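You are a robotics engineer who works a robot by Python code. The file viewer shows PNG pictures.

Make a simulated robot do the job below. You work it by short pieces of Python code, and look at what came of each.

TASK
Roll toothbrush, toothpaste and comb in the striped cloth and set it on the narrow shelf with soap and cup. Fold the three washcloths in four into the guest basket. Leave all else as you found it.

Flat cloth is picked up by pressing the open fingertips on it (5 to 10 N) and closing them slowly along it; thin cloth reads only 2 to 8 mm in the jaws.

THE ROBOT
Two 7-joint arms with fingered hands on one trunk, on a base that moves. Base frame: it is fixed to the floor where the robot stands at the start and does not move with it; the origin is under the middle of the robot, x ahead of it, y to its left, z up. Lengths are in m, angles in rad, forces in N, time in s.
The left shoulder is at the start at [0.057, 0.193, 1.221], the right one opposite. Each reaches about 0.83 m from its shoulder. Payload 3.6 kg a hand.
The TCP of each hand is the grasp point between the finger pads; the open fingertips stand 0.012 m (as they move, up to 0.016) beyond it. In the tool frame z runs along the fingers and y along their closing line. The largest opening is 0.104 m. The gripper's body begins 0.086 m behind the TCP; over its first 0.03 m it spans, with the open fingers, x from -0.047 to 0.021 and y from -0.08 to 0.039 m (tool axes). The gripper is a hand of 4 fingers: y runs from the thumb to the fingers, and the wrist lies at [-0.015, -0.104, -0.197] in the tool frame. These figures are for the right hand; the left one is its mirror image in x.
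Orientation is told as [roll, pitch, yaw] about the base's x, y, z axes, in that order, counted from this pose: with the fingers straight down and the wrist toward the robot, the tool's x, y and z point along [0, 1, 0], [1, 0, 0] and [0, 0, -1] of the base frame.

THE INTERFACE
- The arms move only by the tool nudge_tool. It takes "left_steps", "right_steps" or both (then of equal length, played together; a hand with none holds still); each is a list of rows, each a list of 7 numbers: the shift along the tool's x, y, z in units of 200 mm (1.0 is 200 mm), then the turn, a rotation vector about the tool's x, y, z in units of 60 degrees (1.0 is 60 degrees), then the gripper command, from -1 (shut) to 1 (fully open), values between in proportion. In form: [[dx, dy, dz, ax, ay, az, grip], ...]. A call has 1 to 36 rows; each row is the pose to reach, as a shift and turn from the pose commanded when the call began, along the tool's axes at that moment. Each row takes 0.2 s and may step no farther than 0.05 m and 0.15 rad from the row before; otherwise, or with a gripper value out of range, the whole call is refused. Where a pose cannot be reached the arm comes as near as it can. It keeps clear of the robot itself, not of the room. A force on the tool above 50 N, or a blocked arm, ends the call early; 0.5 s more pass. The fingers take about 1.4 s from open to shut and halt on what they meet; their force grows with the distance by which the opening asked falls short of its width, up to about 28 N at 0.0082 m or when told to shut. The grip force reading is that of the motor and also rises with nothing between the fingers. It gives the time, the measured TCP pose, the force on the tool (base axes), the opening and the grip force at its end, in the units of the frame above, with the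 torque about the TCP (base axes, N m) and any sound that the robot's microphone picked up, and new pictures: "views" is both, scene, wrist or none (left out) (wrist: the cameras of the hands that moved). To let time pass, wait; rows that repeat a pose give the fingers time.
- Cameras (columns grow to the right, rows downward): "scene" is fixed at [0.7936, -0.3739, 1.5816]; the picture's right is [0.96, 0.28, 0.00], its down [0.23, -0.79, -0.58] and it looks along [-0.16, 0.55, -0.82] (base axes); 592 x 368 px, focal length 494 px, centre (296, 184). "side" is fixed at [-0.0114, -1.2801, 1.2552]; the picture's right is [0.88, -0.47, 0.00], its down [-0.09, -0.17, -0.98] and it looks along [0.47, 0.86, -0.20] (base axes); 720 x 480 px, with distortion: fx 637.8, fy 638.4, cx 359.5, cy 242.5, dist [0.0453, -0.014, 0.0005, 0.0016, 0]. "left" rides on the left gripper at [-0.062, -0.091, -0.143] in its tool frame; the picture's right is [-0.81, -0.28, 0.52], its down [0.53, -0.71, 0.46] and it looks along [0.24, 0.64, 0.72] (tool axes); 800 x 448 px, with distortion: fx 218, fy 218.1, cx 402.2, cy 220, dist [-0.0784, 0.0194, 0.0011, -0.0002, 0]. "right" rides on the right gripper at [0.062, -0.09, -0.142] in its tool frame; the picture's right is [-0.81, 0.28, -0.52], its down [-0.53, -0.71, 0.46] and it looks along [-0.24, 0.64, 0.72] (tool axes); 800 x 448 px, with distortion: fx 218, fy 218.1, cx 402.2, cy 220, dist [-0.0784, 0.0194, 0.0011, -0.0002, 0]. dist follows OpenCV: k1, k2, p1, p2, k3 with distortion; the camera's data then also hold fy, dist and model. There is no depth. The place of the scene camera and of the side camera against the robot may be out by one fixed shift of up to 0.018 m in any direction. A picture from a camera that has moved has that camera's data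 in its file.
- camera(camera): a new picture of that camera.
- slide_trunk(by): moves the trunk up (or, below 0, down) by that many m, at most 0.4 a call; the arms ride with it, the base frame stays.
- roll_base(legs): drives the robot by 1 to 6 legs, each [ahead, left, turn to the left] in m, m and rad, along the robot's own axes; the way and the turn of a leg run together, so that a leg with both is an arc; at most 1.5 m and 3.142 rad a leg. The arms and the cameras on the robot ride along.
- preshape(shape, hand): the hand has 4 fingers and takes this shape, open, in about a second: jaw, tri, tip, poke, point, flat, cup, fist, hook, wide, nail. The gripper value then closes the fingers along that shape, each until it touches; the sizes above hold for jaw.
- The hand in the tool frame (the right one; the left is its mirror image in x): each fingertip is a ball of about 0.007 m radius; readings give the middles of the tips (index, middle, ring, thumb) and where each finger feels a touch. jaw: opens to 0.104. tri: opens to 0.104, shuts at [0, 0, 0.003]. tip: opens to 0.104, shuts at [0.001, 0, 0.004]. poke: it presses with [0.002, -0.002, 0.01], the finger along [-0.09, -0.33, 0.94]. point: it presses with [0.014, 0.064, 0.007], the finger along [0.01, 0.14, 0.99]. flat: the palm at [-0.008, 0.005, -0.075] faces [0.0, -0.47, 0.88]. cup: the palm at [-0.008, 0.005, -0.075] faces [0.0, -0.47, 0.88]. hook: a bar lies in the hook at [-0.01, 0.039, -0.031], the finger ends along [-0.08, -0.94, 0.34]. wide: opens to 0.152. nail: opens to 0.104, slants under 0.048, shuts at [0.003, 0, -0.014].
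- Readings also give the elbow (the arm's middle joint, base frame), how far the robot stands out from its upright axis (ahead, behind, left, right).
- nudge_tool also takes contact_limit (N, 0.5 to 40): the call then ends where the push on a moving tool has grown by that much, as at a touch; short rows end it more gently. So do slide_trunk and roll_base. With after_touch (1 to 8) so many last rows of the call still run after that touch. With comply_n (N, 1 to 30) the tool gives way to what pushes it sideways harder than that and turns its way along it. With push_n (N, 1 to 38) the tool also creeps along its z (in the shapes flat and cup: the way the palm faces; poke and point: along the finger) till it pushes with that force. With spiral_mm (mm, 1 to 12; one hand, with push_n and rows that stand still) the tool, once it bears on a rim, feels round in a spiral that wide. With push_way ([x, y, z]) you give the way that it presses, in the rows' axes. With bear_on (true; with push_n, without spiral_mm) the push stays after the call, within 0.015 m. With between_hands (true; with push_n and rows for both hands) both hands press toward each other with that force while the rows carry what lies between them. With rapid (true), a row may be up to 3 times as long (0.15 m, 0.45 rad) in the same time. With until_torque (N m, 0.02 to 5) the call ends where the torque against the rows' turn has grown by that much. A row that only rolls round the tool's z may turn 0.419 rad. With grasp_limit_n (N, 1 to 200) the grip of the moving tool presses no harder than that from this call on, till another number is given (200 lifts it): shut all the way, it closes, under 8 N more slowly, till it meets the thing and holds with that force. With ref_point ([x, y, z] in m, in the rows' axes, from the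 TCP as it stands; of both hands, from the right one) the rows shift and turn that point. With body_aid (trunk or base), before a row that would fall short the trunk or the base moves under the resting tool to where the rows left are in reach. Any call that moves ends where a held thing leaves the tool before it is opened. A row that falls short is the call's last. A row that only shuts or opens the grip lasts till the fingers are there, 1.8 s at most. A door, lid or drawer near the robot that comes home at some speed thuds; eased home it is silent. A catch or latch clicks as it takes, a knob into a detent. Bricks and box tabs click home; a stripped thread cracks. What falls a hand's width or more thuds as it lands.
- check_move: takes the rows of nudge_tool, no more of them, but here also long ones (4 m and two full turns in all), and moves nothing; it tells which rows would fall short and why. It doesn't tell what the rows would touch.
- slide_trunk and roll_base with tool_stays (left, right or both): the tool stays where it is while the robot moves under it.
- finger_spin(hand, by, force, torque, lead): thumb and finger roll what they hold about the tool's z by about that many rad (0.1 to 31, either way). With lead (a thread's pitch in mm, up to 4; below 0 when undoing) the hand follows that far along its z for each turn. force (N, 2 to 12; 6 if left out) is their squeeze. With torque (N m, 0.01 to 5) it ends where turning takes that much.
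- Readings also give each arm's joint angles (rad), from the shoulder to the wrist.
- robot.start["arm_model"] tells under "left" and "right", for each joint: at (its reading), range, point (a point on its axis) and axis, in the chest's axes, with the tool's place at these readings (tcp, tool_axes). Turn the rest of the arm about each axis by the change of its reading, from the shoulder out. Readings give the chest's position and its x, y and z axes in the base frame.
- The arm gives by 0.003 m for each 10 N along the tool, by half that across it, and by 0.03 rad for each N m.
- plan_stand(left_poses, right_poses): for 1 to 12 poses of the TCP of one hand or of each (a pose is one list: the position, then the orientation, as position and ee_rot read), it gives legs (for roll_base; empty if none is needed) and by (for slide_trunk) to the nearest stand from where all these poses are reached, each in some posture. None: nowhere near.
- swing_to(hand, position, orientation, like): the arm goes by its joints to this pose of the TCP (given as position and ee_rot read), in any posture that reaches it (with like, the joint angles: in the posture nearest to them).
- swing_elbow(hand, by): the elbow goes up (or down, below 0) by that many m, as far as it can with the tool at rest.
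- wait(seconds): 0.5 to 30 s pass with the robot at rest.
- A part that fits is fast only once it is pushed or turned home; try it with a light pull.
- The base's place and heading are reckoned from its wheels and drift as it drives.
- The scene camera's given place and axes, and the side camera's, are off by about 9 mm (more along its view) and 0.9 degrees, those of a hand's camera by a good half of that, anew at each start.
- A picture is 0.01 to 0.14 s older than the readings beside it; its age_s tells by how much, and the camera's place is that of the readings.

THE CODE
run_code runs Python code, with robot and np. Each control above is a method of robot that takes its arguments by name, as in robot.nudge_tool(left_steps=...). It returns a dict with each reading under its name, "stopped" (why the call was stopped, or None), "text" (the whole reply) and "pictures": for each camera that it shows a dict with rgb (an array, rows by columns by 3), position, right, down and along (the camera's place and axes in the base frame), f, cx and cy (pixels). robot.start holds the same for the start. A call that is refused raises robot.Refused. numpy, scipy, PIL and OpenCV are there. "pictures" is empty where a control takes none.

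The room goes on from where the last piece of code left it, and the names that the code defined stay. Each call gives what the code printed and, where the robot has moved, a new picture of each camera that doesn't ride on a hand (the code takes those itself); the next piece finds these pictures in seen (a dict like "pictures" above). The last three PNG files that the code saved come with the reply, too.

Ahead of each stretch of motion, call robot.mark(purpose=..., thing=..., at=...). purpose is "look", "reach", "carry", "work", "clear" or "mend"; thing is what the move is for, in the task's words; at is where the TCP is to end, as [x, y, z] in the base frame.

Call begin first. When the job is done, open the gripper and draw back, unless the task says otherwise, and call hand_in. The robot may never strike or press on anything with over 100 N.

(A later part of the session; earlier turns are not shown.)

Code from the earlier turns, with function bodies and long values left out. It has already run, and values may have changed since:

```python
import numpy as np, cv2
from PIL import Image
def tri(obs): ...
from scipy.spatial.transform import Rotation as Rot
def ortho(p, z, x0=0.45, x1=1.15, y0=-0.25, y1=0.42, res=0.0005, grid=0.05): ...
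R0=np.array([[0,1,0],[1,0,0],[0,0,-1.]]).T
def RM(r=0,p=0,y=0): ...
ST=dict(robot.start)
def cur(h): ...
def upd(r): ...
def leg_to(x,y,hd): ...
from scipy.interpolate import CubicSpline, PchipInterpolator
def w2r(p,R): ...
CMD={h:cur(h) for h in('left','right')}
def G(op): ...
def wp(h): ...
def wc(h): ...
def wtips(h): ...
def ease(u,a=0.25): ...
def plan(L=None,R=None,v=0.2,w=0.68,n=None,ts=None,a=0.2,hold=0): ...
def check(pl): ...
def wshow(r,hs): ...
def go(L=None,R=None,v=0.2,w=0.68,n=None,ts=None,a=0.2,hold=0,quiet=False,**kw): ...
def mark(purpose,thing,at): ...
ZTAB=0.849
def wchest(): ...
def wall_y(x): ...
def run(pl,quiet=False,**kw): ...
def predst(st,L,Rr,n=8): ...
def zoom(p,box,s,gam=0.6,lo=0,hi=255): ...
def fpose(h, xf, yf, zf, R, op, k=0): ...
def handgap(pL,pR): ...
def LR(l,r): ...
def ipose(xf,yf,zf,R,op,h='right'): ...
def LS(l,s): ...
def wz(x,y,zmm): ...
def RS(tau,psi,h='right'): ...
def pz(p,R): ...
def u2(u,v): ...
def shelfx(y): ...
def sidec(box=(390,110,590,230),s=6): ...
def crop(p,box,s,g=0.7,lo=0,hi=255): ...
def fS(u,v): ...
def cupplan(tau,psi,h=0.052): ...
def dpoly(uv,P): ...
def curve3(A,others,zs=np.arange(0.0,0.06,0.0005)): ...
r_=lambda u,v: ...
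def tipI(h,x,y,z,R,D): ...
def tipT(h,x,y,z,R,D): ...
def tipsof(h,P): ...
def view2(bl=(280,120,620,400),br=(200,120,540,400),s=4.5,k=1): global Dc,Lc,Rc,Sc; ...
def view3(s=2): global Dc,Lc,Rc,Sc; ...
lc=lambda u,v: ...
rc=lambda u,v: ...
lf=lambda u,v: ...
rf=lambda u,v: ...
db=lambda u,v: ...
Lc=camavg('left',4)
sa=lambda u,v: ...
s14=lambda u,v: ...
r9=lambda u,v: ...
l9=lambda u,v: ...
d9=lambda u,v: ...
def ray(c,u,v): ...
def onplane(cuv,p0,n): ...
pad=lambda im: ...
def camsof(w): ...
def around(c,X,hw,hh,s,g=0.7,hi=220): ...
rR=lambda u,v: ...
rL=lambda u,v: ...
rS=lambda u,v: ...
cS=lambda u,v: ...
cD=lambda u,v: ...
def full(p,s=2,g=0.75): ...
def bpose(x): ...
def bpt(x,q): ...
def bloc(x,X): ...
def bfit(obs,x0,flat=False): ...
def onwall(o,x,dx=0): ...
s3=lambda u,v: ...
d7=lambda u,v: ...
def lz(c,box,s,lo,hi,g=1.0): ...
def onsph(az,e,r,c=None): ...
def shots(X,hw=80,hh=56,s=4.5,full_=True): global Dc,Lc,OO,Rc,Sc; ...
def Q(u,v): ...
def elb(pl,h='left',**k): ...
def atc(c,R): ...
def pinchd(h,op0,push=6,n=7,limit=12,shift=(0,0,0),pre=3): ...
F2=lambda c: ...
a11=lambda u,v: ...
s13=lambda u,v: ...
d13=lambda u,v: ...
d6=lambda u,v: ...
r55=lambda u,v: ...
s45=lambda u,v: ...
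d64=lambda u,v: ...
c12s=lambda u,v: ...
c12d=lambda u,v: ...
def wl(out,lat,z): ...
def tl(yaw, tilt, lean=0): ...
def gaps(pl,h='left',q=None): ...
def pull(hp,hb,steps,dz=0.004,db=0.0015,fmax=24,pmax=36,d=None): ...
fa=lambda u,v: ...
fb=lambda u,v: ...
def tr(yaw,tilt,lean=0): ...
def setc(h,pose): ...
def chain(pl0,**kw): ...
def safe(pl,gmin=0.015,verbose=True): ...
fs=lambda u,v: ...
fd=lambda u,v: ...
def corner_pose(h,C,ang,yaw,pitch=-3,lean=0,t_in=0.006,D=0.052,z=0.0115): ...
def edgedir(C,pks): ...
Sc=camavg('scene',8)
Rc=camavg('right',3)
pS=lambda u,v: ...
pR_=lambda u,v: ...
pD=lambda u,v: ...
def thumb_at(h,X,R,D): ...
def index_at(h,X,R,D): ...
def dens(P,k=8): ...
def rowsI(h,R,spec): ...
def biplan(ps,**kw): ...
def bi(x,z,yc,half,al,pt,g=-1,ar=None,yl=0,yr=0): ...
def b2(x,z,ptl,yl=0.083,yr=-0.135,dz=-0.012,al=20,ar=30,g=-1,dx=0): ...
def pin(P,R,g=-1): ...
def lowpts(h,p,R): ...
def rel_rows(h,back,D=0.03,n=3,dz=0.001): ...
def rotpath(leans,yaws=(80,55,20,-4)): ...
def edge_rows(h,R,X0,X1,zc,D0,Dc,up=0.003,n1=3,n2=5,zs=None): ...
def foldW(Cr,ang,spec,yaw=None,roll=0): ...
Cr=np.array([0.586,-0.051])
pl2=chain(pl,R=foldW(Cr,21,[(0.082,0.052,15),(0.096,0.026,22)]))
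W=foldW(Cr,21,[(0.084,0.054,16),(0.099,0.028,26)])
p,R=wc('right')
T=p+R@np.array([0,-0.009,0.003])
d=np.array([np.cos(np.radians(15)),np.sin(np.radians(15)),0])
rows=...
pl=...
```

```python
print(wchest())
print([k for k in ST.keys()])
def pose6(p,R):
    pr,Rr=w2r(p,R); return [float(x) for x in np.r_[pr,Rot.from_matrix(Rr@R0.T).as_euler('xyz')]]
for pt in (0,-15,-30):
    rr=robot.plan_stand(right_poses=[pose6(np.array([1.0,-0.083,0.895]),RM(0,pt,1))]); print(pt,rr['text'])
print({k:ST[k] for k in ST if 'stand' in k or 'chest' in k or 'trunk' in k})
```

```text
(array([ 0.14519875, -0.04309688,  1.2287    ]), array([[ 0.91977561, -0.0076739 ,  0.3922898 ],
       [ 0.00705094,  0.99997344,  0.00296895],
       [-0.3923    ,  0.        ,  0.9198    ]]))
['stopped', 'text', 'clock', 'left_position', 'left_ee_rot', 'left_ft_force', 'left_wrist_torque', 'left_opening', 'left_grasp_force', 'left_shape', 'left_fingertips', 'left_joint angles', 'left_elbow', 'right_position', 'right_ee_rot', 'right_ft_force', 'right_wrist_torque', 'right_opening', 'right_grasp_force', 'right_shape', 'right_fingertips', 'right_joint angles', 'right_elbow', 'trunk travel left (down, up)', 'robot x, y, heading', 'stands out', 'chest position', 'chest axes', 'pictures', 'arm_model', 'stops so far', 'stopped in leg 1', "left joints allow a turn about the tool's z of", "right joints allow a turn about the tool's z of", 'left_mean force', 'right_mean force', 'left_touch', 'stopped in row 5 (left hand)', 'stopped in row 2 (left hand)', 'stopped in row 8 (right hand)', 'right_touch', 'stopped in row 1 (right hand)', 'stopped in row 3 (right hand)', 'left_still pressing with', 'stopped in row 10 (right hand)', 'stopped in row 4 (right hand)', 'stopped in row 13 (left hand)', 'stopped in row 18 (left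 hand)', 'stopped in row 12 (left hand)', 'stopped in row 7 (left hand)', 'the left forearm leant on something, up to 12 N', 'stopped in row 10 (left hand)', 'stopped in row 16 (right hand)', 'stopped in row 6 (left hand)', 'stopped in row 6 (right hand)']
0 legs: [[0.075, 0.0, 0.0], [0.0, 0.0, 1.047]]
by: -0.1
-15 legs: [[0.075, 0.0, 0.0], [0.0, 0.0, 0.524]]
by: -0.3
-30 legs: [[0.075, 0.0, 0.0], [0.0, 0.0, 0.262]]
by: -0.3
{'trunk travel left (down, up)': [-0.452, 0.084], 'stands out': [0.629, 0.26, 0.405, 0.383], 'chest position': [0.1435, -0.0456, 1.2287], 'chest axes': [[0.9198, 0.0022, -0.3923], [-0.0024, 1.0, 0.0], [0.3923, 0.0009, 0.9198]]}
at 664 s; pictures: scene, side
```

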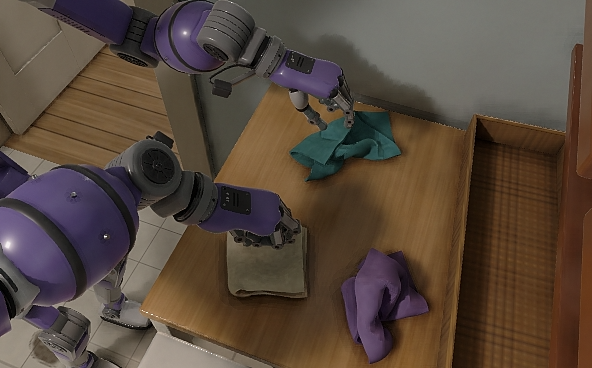

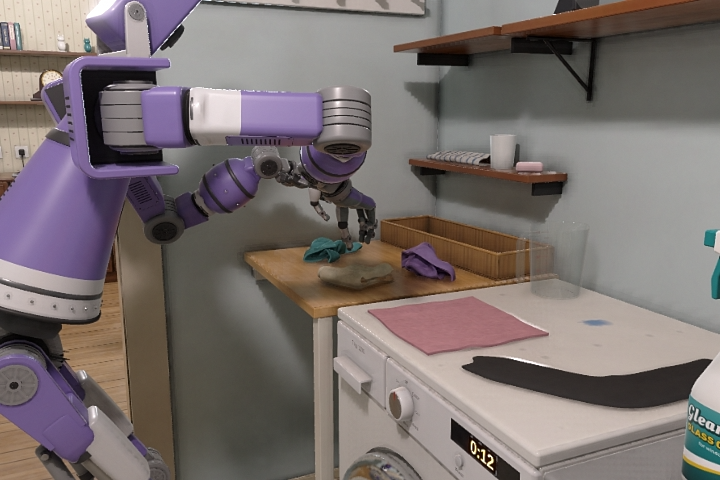

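```python
RS=RM(0,-7,19)
X0=np.array([0.630,-0.029])
W=[index_at('right',np.r_[X0+[0.012,0.002],0.91],RS,0.07),index_at('right',np.r_[X0,0.882],RS,0.076)]
mark('reach','folded cream washcloth',index_at('right',np.r_[X0,0.872],RS,0.076)[0])
r=go(R=W,v=0.12,quiet=True)
r=go(R=[index_at('right',np.r_[X0,0.866],RS,0.076)],n=6,a=0,contact_limit=3.5); print(wtips('right').round(4))
shots(np.array([0.62,-0.03,0.87]),72,48,5,full_=False)
```

```text
t 667.5 stopped: stopped in row 6 (right hand): the force on the tool changed by as much as was asked; the commanded pose now lies on the row's line, as far along as the tool got
  r [ 0.5953 -0.0408  0.8702] rpy [ 0.1 -7.  18.9] F [-1.4, 0.7, 2.8] op 0.0619 gf 0.1 elb [ 0.444 -0.36   1.165] q [ 1.81  0.51 -1.96  1.96  0.4  -1.06  1.59]
  | right joints allow a turn about the tool's z of: [2.094, -1.047]
  | stopped in row 6 (right hand): the force on the tool changed by as much as was asked; the commanded pose now lies on the row's line, as far along as the tool got
[[ 0.6286 -0.0203  0.871 ]
 [ 0.6347 -0.0373  0.8718]
 [ 0.5907 -0.0694  0.924 ]
 [ 0.5589 -0.0534  0.8624]]
at 667 s; pictures: scene, side, c.png
```

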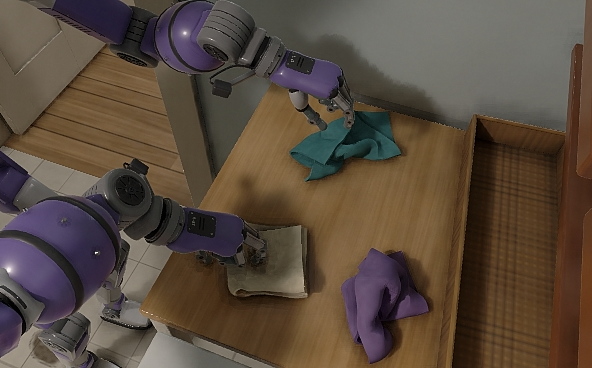

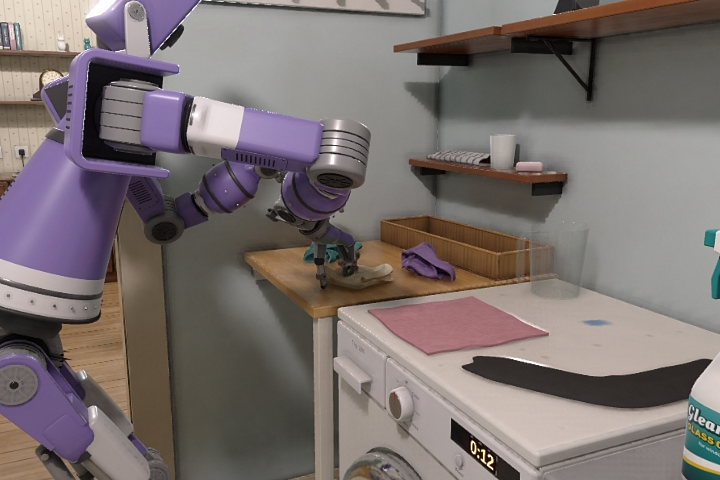

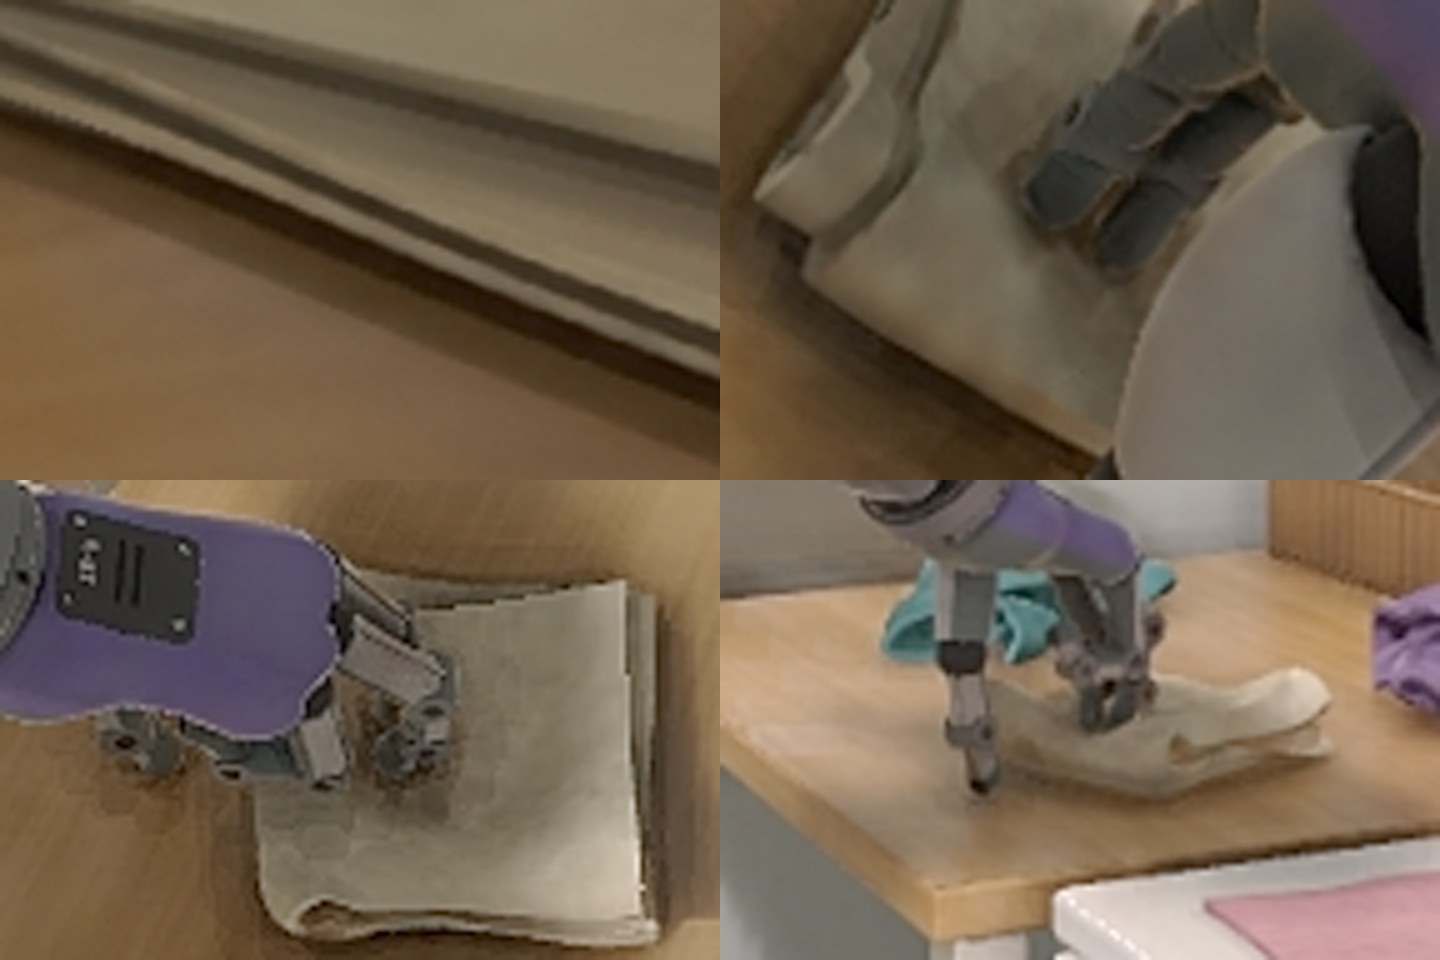

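```python
zc=0.8695
spec=[((0.612,-0.035),-7,19,0.076),((0.560,-0.052),-8,19,0.076),((0.530,-0.062),-24,19,0.074),((0.499,-0.072),-44,19,0.062)]
W=[index_at('right',np.r_[X,zc],RM(0,pt,yw),D) for X,pt,yw,D in spec]
# exact rows so that the finger tips keep their height
tt=np.r_[0,0.13,0.5,0.74,1.0]; A=np.array([[*X0,-7,19,0.076]]+[[*X,pt,yw,D] for X,pt,yw,D in spec]); fI=PchipInterpolator(tt,A)
S_=ease(np.arange(1,15)/14,0.2)
rows=[index_at('right',np.r_[a[:2],zc],RM(0,a[2],a[3]),a[4]) for a in fI(S_)]
th=np.array([x[0]+x[1]@[0,-((x[2]+1)*0.052+0.0145)/2,0.003] for x in rows]); print(th.round(3).tolist())
pl={'right':rows}
if safe(pl) and check(pl):
    mark('work','folded cream washcloth: slide its crease over the edge',rows[-1][0])
    r=run(pl); print(wtips('right').round(4))
    shots(np.array([0.51,-0.07,0.86]),72,48,5,full_=False)
```

```text
[[0.557, -0.055, 0.861], [0.55, -0.058, 0.861], [0.539, -0.061, 0.861], [0.526, -0.065, 0.861], [0.514, -0.07, 0.861], [0.501, -0.074, 0.86], [0.489, -0.078, 0.86], [0.479, -0.081, 0.855], [0.471, -0.084, 0.846], [0.464, -0.086, 0.838], [0.46, -0.087, 0.832], [0.458, -0.088, 0.829], [0.457, -0.088, 0.827], [0.457, -0.088, 0.827]]
rows 14 handgap mm [115 121 129 140 149 155 161 170 185 197 203 208 212 213]
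  right err 0.0002 q4 1.97..2.31 q6 -1.58..-1.07 elbow end [ 0.371 -0.404  1.056] zmin 1.056 
  safe: True
check 14 rows: every row is in reach
t 670.7 stopped: None
  r [ 0.4746 -0.0818  0.8509] rpy [ -0.1 -43.6  18.8] F [0.2, 0.3, 2.2] op 0.0469 gf 0.0 elb [ 0.355 -0.416  1.048] q [ 1.29  0.69 -2.17  2.18 -0.96 -1.52  1.93]
  | right joints allow a turn about the tool's z of: [2.443, -4.887]
[[ 0.4968 -0.0642  0.8709]
 [ 0.5031 -0.0816  0.8713]
 [ 0.4422 -0.1187  0.8872]
 [ 0.4585 -0.0873  0.8309]]
at 671 s; pictures: scene, side, c.png
```

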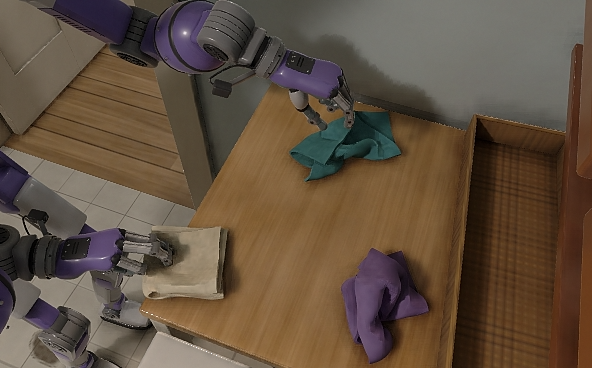

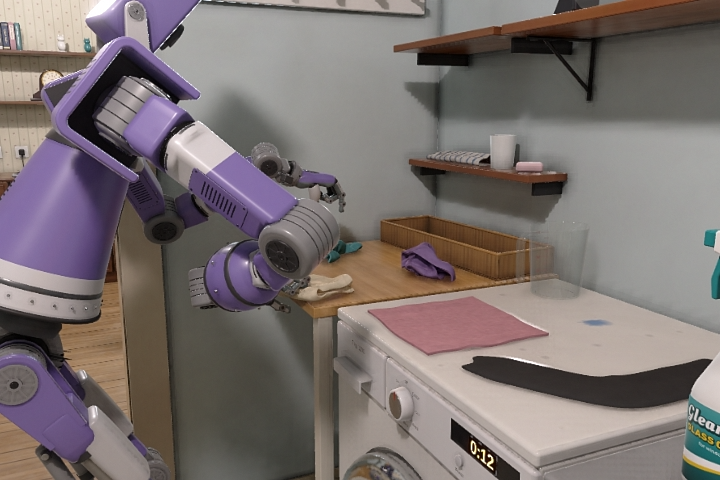

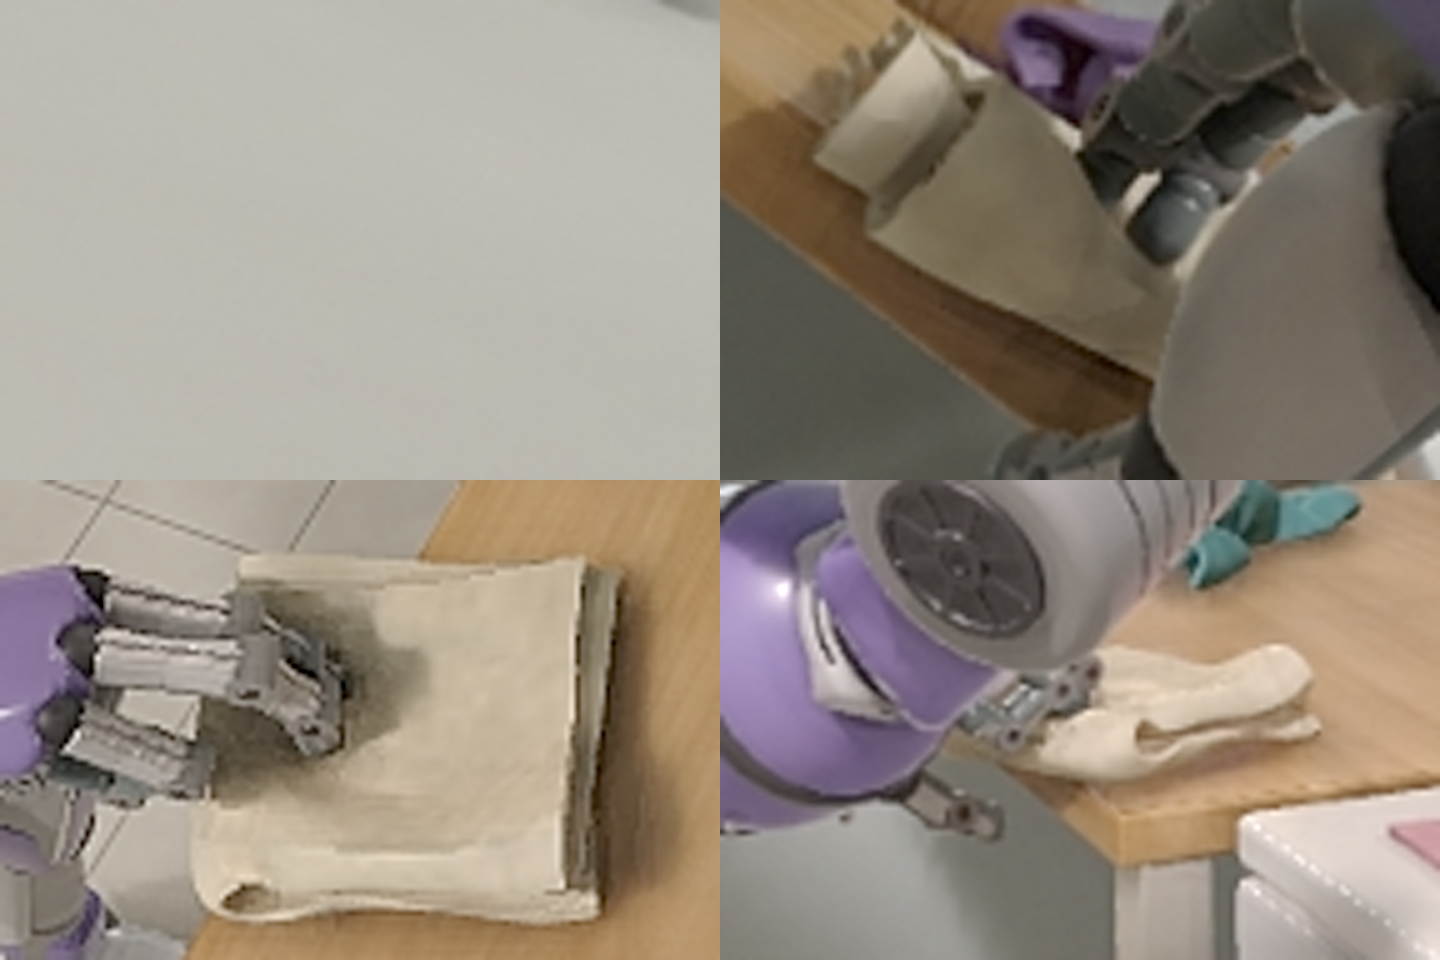

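```python
RP=RM(0,-44,19)
spec=[((0.498,-0.0725,0.8695),0.054),((0.497,-0.073,0.870),0.046),((0.496,-0.073,0.8705),0.039),((0.496,-0.073,0.872),0.033),((0.496,-0.073,0.874),0.028)]
rows=rowsI('right',RP,spec); rows+=[(rows[-1][0],RP,-1)]*2
mark('reach','folded cream washcloth',rows[-1][0])
r=run({'right':rows},grasp_limit_n=18); print(wtips('right').round(4))
p,R=wc('right')
W=[(p+[0.012,0,0.03],RM(0,-46,17),-1),(np.array([0.60,-0.08,0.965]),RM(0,-48,9),-1),(np.array([0.74,-0.083,1.0]),RM(0,-48,3),-1)]
pl=plan(R=W,v=0.16)
if r['right_opening']>0.006 and safe(pl) and check(pl):
    mark('carry','folded cream washcloth to the guest basket',np.array([1.004,-0.083,0.91]))
    r=run(pl)
    shots(np.array([0.77,-0.08,0.96]),90,60,4,full_=False)
```

```text
t 673.2 stopped: None
  r [ 0.4836 -0.0802  0.8682] rpy [ -0.1 -43.6  18.8] F [0.2, 0.7, 2.6] op 0.0112 gf 18.0 elb [ 0.36  -0.417  1.053] q [ 1.32  0.7  -2.14  2.22 -0.92 -1.51  1.89]
  | left_mean force: [0.23, 0.07, 0.03]
  | right_mean force: [0.56, 0.34, 2.16]
  | right joints allow a turn about the tool's z of: [2.269, -4.014]
[[ 0.4911 -0.0687  0.8732]
 [ 0.497  -0.0859  0.8737]
 [ 0.4461 -0.1198  0.9097]
 [ 0.4774 -0.0825  0.8599]]
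rows 14 handgap mm [197 191 182 171 162 157 156 150 132 114 100  93  90  90]
  right err 0.0001 q4 1.81..2.30 q6 -1.56..-1.27 elbow end [ 0.433 -0.372  1.133] zmin 1.055 
  safe: True
check 14 rows: every row is in reach
t 676.5 stopped: None
  r [ 0.7403 -0.0848  0.9968] rpy [ -0.4 -47.6   3.4] F [0.2, -0.2, -0.3] op 0.0061 gf 18.0 elb [ 0.433 -0.373  1.132] q [ 1.68  0.55 -1.75  1.81 -0.31 -1.26  1.8 ]
  | right joints allow a turn about the tool's z of: [2.793, -5.934]
at 677 s; pictures: scene, side, c.png
```

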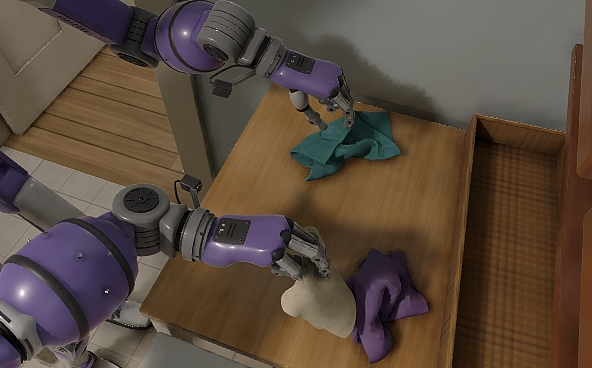

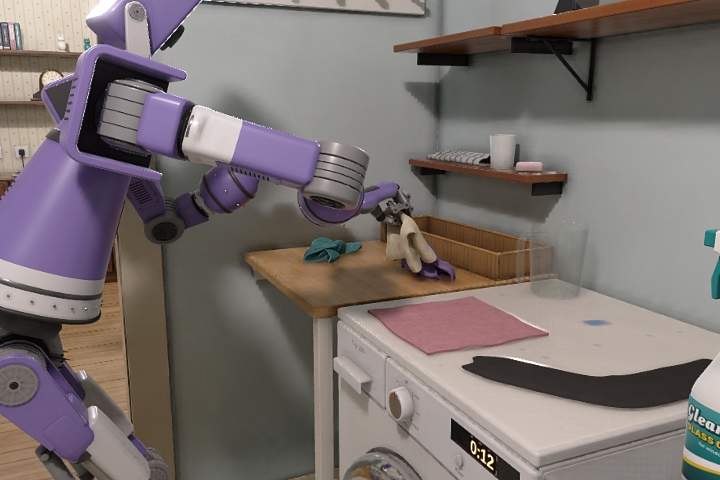

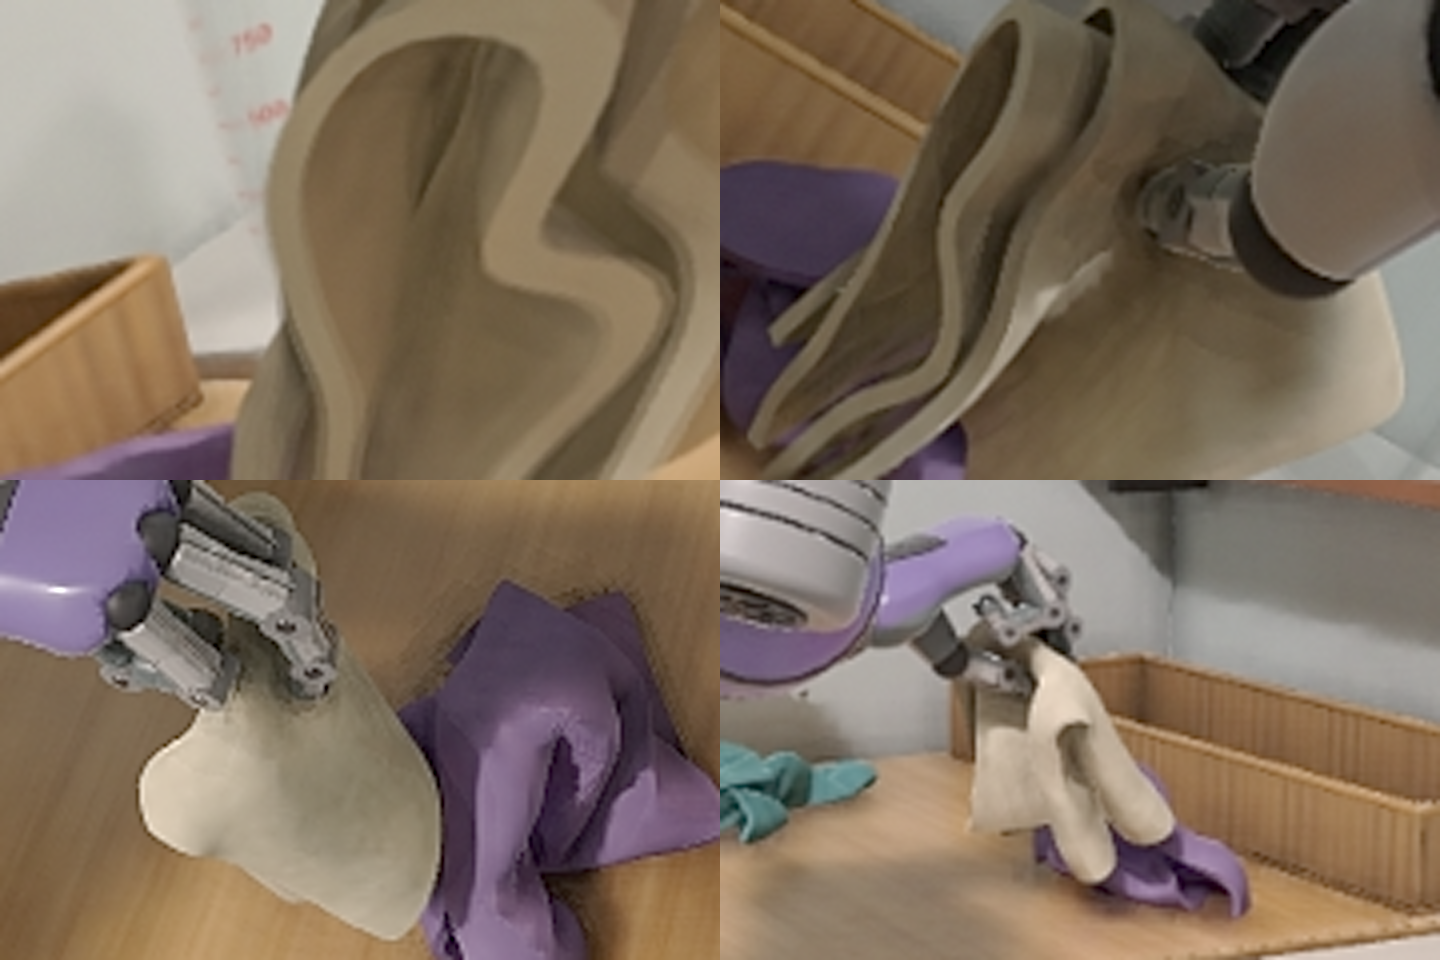

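```python
Image.fromarray(full(Lc,2,0.8)).save('a.png'); Image.fromarray(full(Rc,2,0.7)).save('b.png')
P=wp('right')[0]
print('upper right',tri([Q(1168,838),Q(395,935)]))
print('lower right',tri([Q(1105,882),Q(298,902)]))
```

```text
upper right (array([ 0.79729627, -0.12670562,  0.90091498]), [0.3, 0.3])
lower right (array([ 0.76150992, -0.11761051,  0.87805896]), [0.8, 0.8])
at 677 s; pictures: a.png, b.png
```

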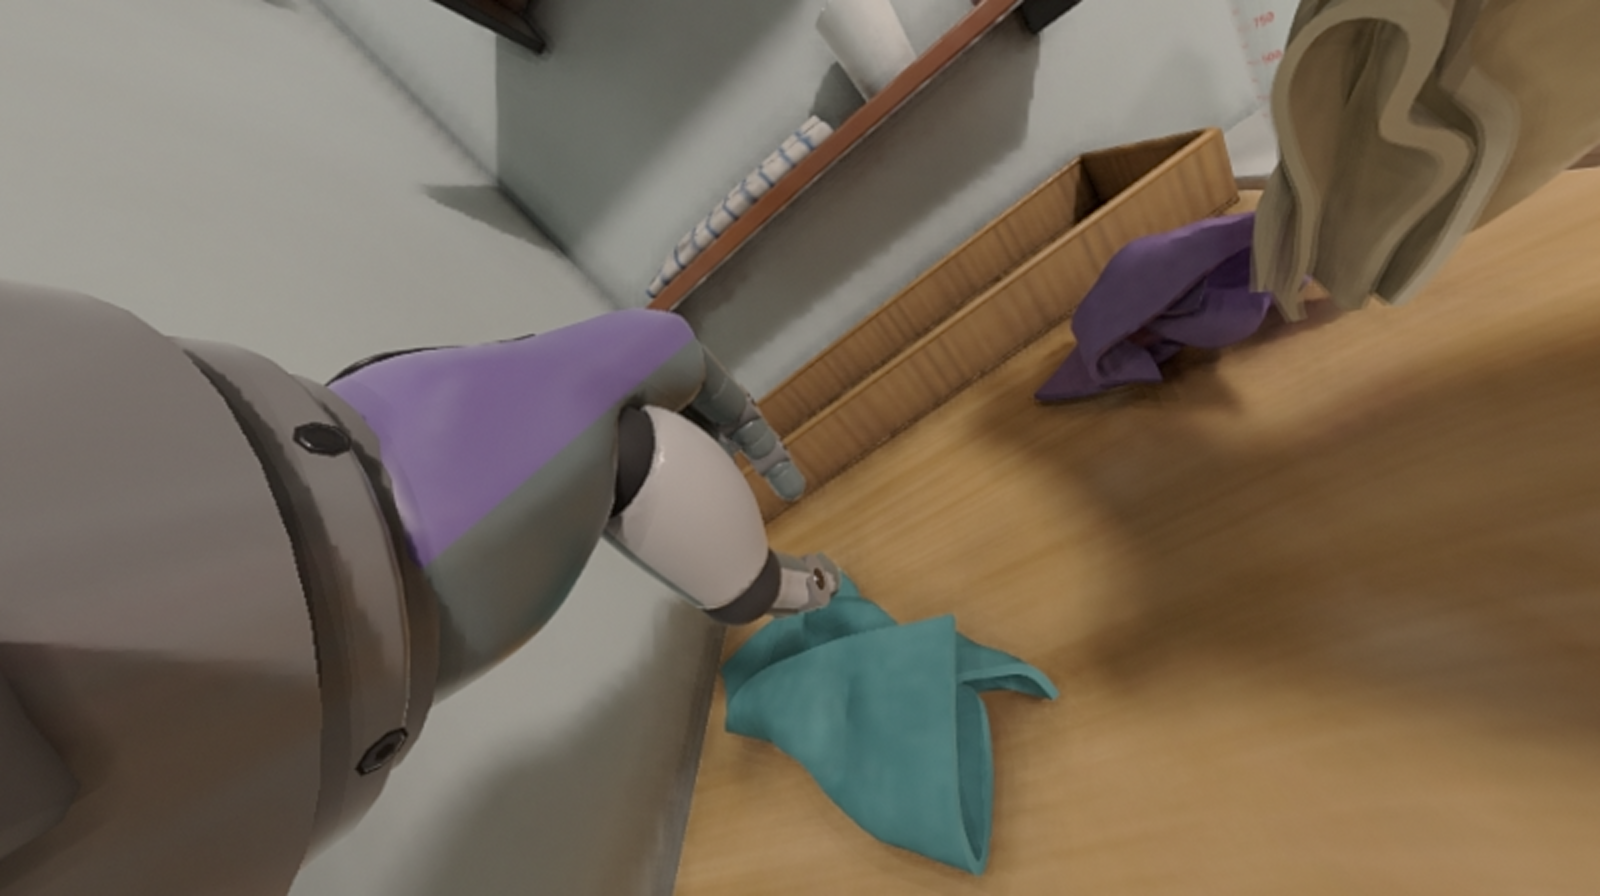

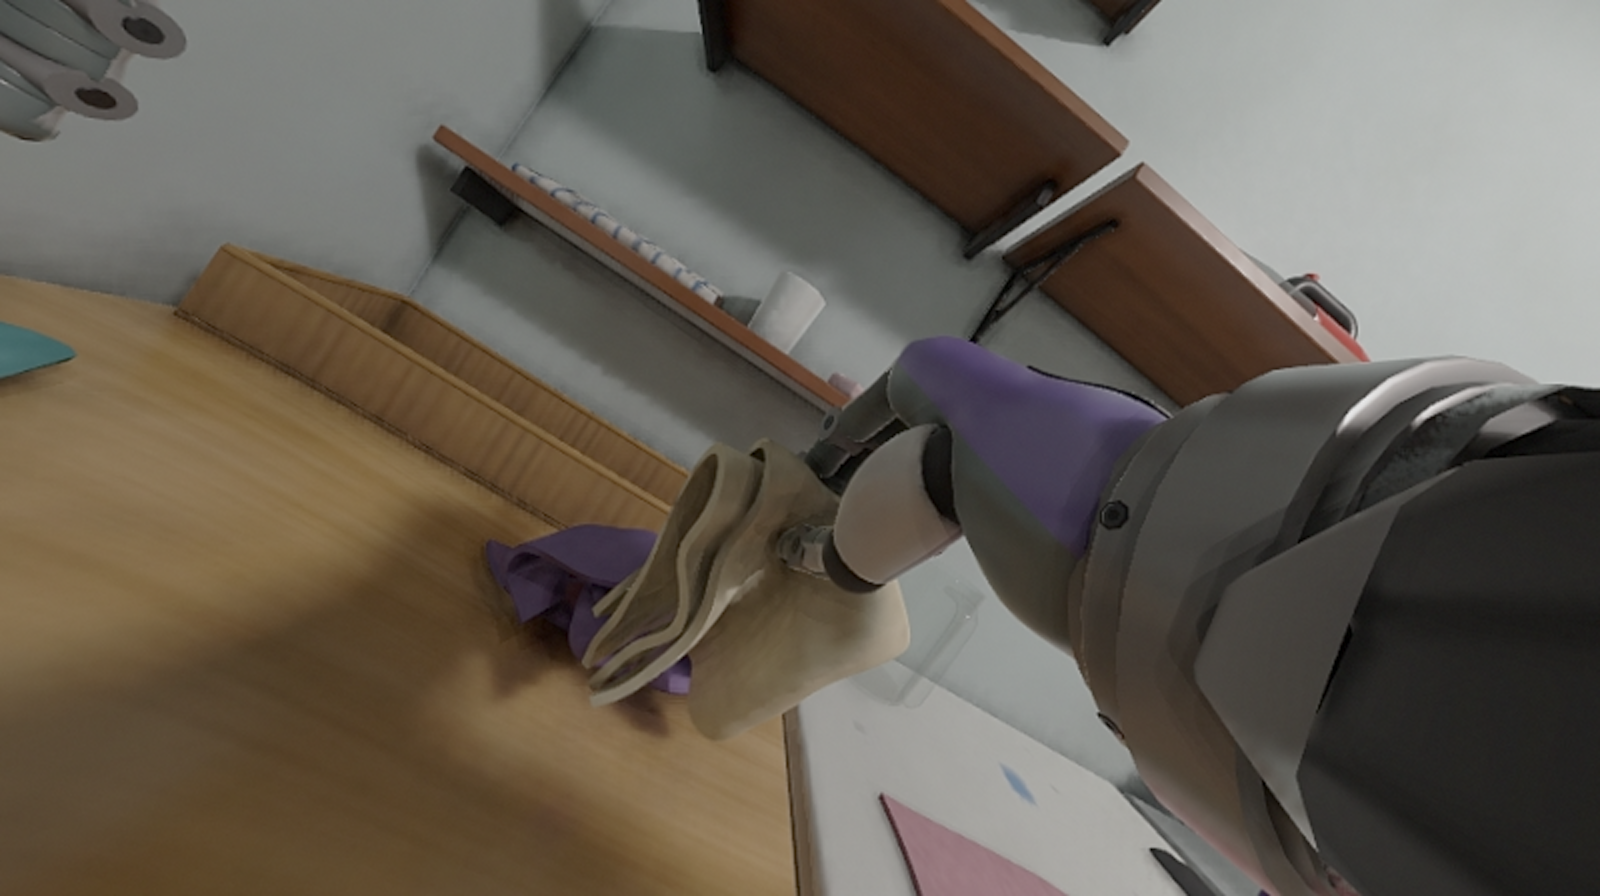

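```python
print(P)
print('lowest-left outer',tri([F2(Lc)(1388,303),F2(Rc)(595,703),Q(972,830)]))
print('lowest-left inner',tri([F2(Lc)(1355,308),F2(Rc)(590,685)]))
print('upper-left',tri([F2(Lc)(1295,318),F2(Rc)(586,662)]),tri([F2(Lc)(1260,290),F2(Rc)(596,612)]))
print('lower right',tri([F2(Rc)(712,738),Q(1105,882)]))
print('crease right',tri([F2(Rc)(905,650),Q(145,790),Q(1060,700)]))
print('crease left',tri([F2(Rc)(715,445),Q(245,495)]))
print(shelfx(-0.08),shelfx(-0.14),shelfx(0.0))
```

```text
[ 0.74032675 -0.08475879  0.9968    ]
lowest-left outer (array([ 0.7201387 , -0.04643607,  0.89830985]), [0.7, 1.6, 1.7])
lowest-left inner (array([ 0.72808268, -0.04251216,  0.89819767]), [1.1, 1.1])
upper-left (array([ 0.74631193, -0.03712449,  0.89270598]), [1.3, 1.3]) (array([ 0.75008707, -0.02923683,  0.9131143 ]), [1.1, 1.1])
lower right (array([ 0.76488048, -0.11270059,  0.87524268]), [1.3, 1.3])
crease right (array([ 0.71319438, -0.13614888,  0.98464261]), [4.7, 3.9, 5.7])
crease left (array([ 0.71438141, -0.03310555,  1.00819092]), [0.8, 0.8])
1.006136 1.001816 1.011896
at 677 s; pictures: none, as the robot has not moved
```

```python
W=[(np.array([0.755,-0.085,1.055]),RM(0,-58,3),-1)]
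pl=plan(R=W,v=0.15)
mark('carry','folded cream washcloth to the guest basket',np.array([1.004,-0.083,0.91]))
r=run(pl)
r=upd(robot.slide_trunk(by=-0.10,tool_stays='both')); wshow(r,['left','right'])
for h in ('left','right'): CMD[h]=cur(h)
print(wchest(), wall_y(ST['left_elbow'][0]+0.13))
```

```text
t 678.5 stopped: None
  r [ 0.754  -0.0854  1.058 ] rpy [ -0.7 -57.6   3.7] F [1.0, 0.5, -0.3] op 0.005 gf 17.7 elb [ 0.435 -0.373  1.145] q [ 1.72  0.56 -1.73  1.81 -0.44 -1.29  1.82]
  | right joints allow a turn about the tool's z of: [2.793, -5.76]
t 680.5 stopped: None
  l [0.6998 0.1845 0.9761] rpy [  3.6 -24.    0. ] F [0.3, 0.3, -0.6] op 0.0305 gf 0.0 elb [0.357 0.295 0.904] q [ 1.13  0.51 -0.22  2.13  0.29 -1.54  0.39]
  r [ 0.7541 -0.0853  1.058 ] rpy [ -0.5 -57.8   3.5] F [0.0, -0.5, -0.4] op 0.0045 gf 18.3 elb [ 0.458 -0.391  1.085] q [ 2.    0.62 -1.58  2.01 -0.22 -1.35  1.61]
(array([ 0.16720161, -0.04358084,  1.1302    ]), array([[ 0.8521776 , -0.0075739 ,  0.52318639],
       [ 0.00649442,  0.99997396,  0.00395931],
       [-0.5232    ,  0.        ,  0.8522    ]])) 0.3886044
at 681 s; pictures: scene, side
```

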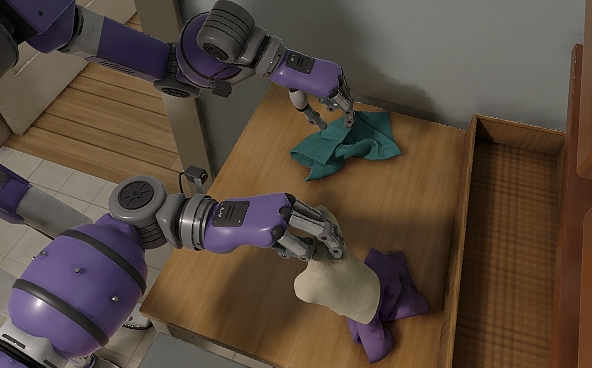

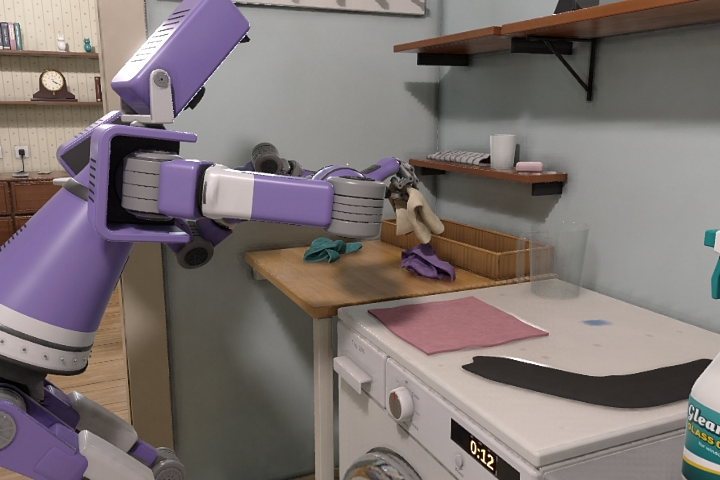

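```python
for tgt in [(np.array([0.76,0.16,1.04]),RM(4,-30,3)),(np.array([0.78,0.15,1.05]),RM(6,-35,5)),(np.array([0.76,0.15,1.07]),RM(6,-35,5))]:
    pl=plan(L=[tgt+(G(0.03),)],v=0.15); o=gaps(pl); print(o[-1][2][3].round(3), handgap(tgt,wp('right')))
RW=[(np.array([0.95,-0.085,1.035]),RM(0,-62,2)),(np.array([1.0,-0.085,0.995]),RM(0,-62,2)),(np.array([1.065,-0.085,0.975]),RM(0,-60,2)),(np.array([0.98,-0.085,0.935]),RM(0,-40,1)),(np.array([1.005,-0.085,0.912]),RM(0,-28,1))]
predst((0.225,-0.045,0),None,RW)
```

```text
elb [36 46 56 62]
  wr  [140 150 160 167]
  qmin [ 1.18  0.39 -0.33  1.93  0.15 -1.53  0.39] qmax [ 1.37  0.49 -0.24  2.09  0.26 -1.51  0.41] err 0.0000
[0.415 0.261 0.942] 0.07118995086292892
  elb [36 47 58 70 76]
  wr  [141 155 169 183 190]
  qmin [ 1.17  0.35 -0.39  1.88 -0.   -1.53  0.4 ] qmax [ 1.4   0.49 -0.24  2.1   0.25 -1.44  0.45] err 0.0000
[0.422 0.247 0.943] 0.05893957333814767
  elb [36 45 55 66 72]
  wr  [141 156 170 184 191]
  qmin [ 1.17  0.36 -0.38  1.96  0.02 -1.55  0.4 ] qmax [ 1.42  0.49 -0.24  2.11  0.25 -1.53  0.45] err 0.0000
[0.425 0.251 0.95 ] 0.06207216387961631
   r [ 0.95  -0.085  1.035] [ 1.95  0.51 -1.6   1.66 -0.38 -1.16  1.75] err 0.000 elb [ 0.59 -0.36  1.07] gap 0.672
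   r [ 1.    -0.085  0.995] [ 1.89  0.4  -1.62  1.36 -0.48 -1.    1.89] err 0.000 elb [ 0.6  -0.33  1.05] gap 0.639
   r [ 1.065 -0.085  0.975] [ 1.89  0.2  -1.62  0.88 -0.55 -0.74  2.04] err 0.000 elb [ 0.61 -0.27  1.05] gap 0.578
   r [ 0.98  -0.085  0.935] [ 1.95  0.41 -1.63  1.41  0.04 -0.99  1.61] err 0.000 elb [ 0.6  -0.33  1.07] gap 0.641
   r [ 1.005 -0.085  0.912] [ 2.    0.3  -1.64  1.14  0.4  -0.84  1.37] err 0.000 elb [ 0.61 -0.3   1.08] gap 0.608
at 681 s; pictures: none, as the robot has not moved
```

```python
pl=plan(L=[(np.array([0.775,0.16,1.055]),RM(6,-35,5),G(0.03))],v=0.2)
if safe(pl):
    r=run(pl,quiet=True)
    r=upd(robot.roll_base(legs=[leg_to(0.22,-0.045,0)])); wshow(r,['left','right'])
    for h in ('left','right'): CMD[h]=cur(h)
    print(ST['robot x, y, heading'])
    shots(wp('right')[0]+[0.02,0,-0.05],90,60,4)
```

```text
rows 4 handgap mm [79 69 66 67]
  left err 0.0000 q4 1.90..2.09 q6 -1.52..-1.45 elbow end [0.42  0.254 0.944] zmin 0.911 wall gap elbow 0.038 wrist 0.143
  safe: True
t 683.7 stopped: None
  l [0.8898 0.1619 1.0534] rpy [  6.2 -34.8   4.5] F [-0.3, 0.1, 0.5] op 0.0305 gf 0.2 elb [0.534 0.253 0.941] q [ 1.39  0.37 -0.36  1.9   0.03 -1.45  0.43]
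  r [ 0.8693 -0.0846  1.0552] rpy [ -0.5 -57.9   3.5] F [-1.0, -0.9, -0.1] op 0.0045 gf 18.1 elb [ 0.569 -0.389  1.086] q [ 1.99  0.62 -1.58  2.01 -0.22 -1.35  1.61]
[0.2156, -0.0453, -0.001]
at 685 s; pictures: scene, side, c.png, a.png, b.png
```

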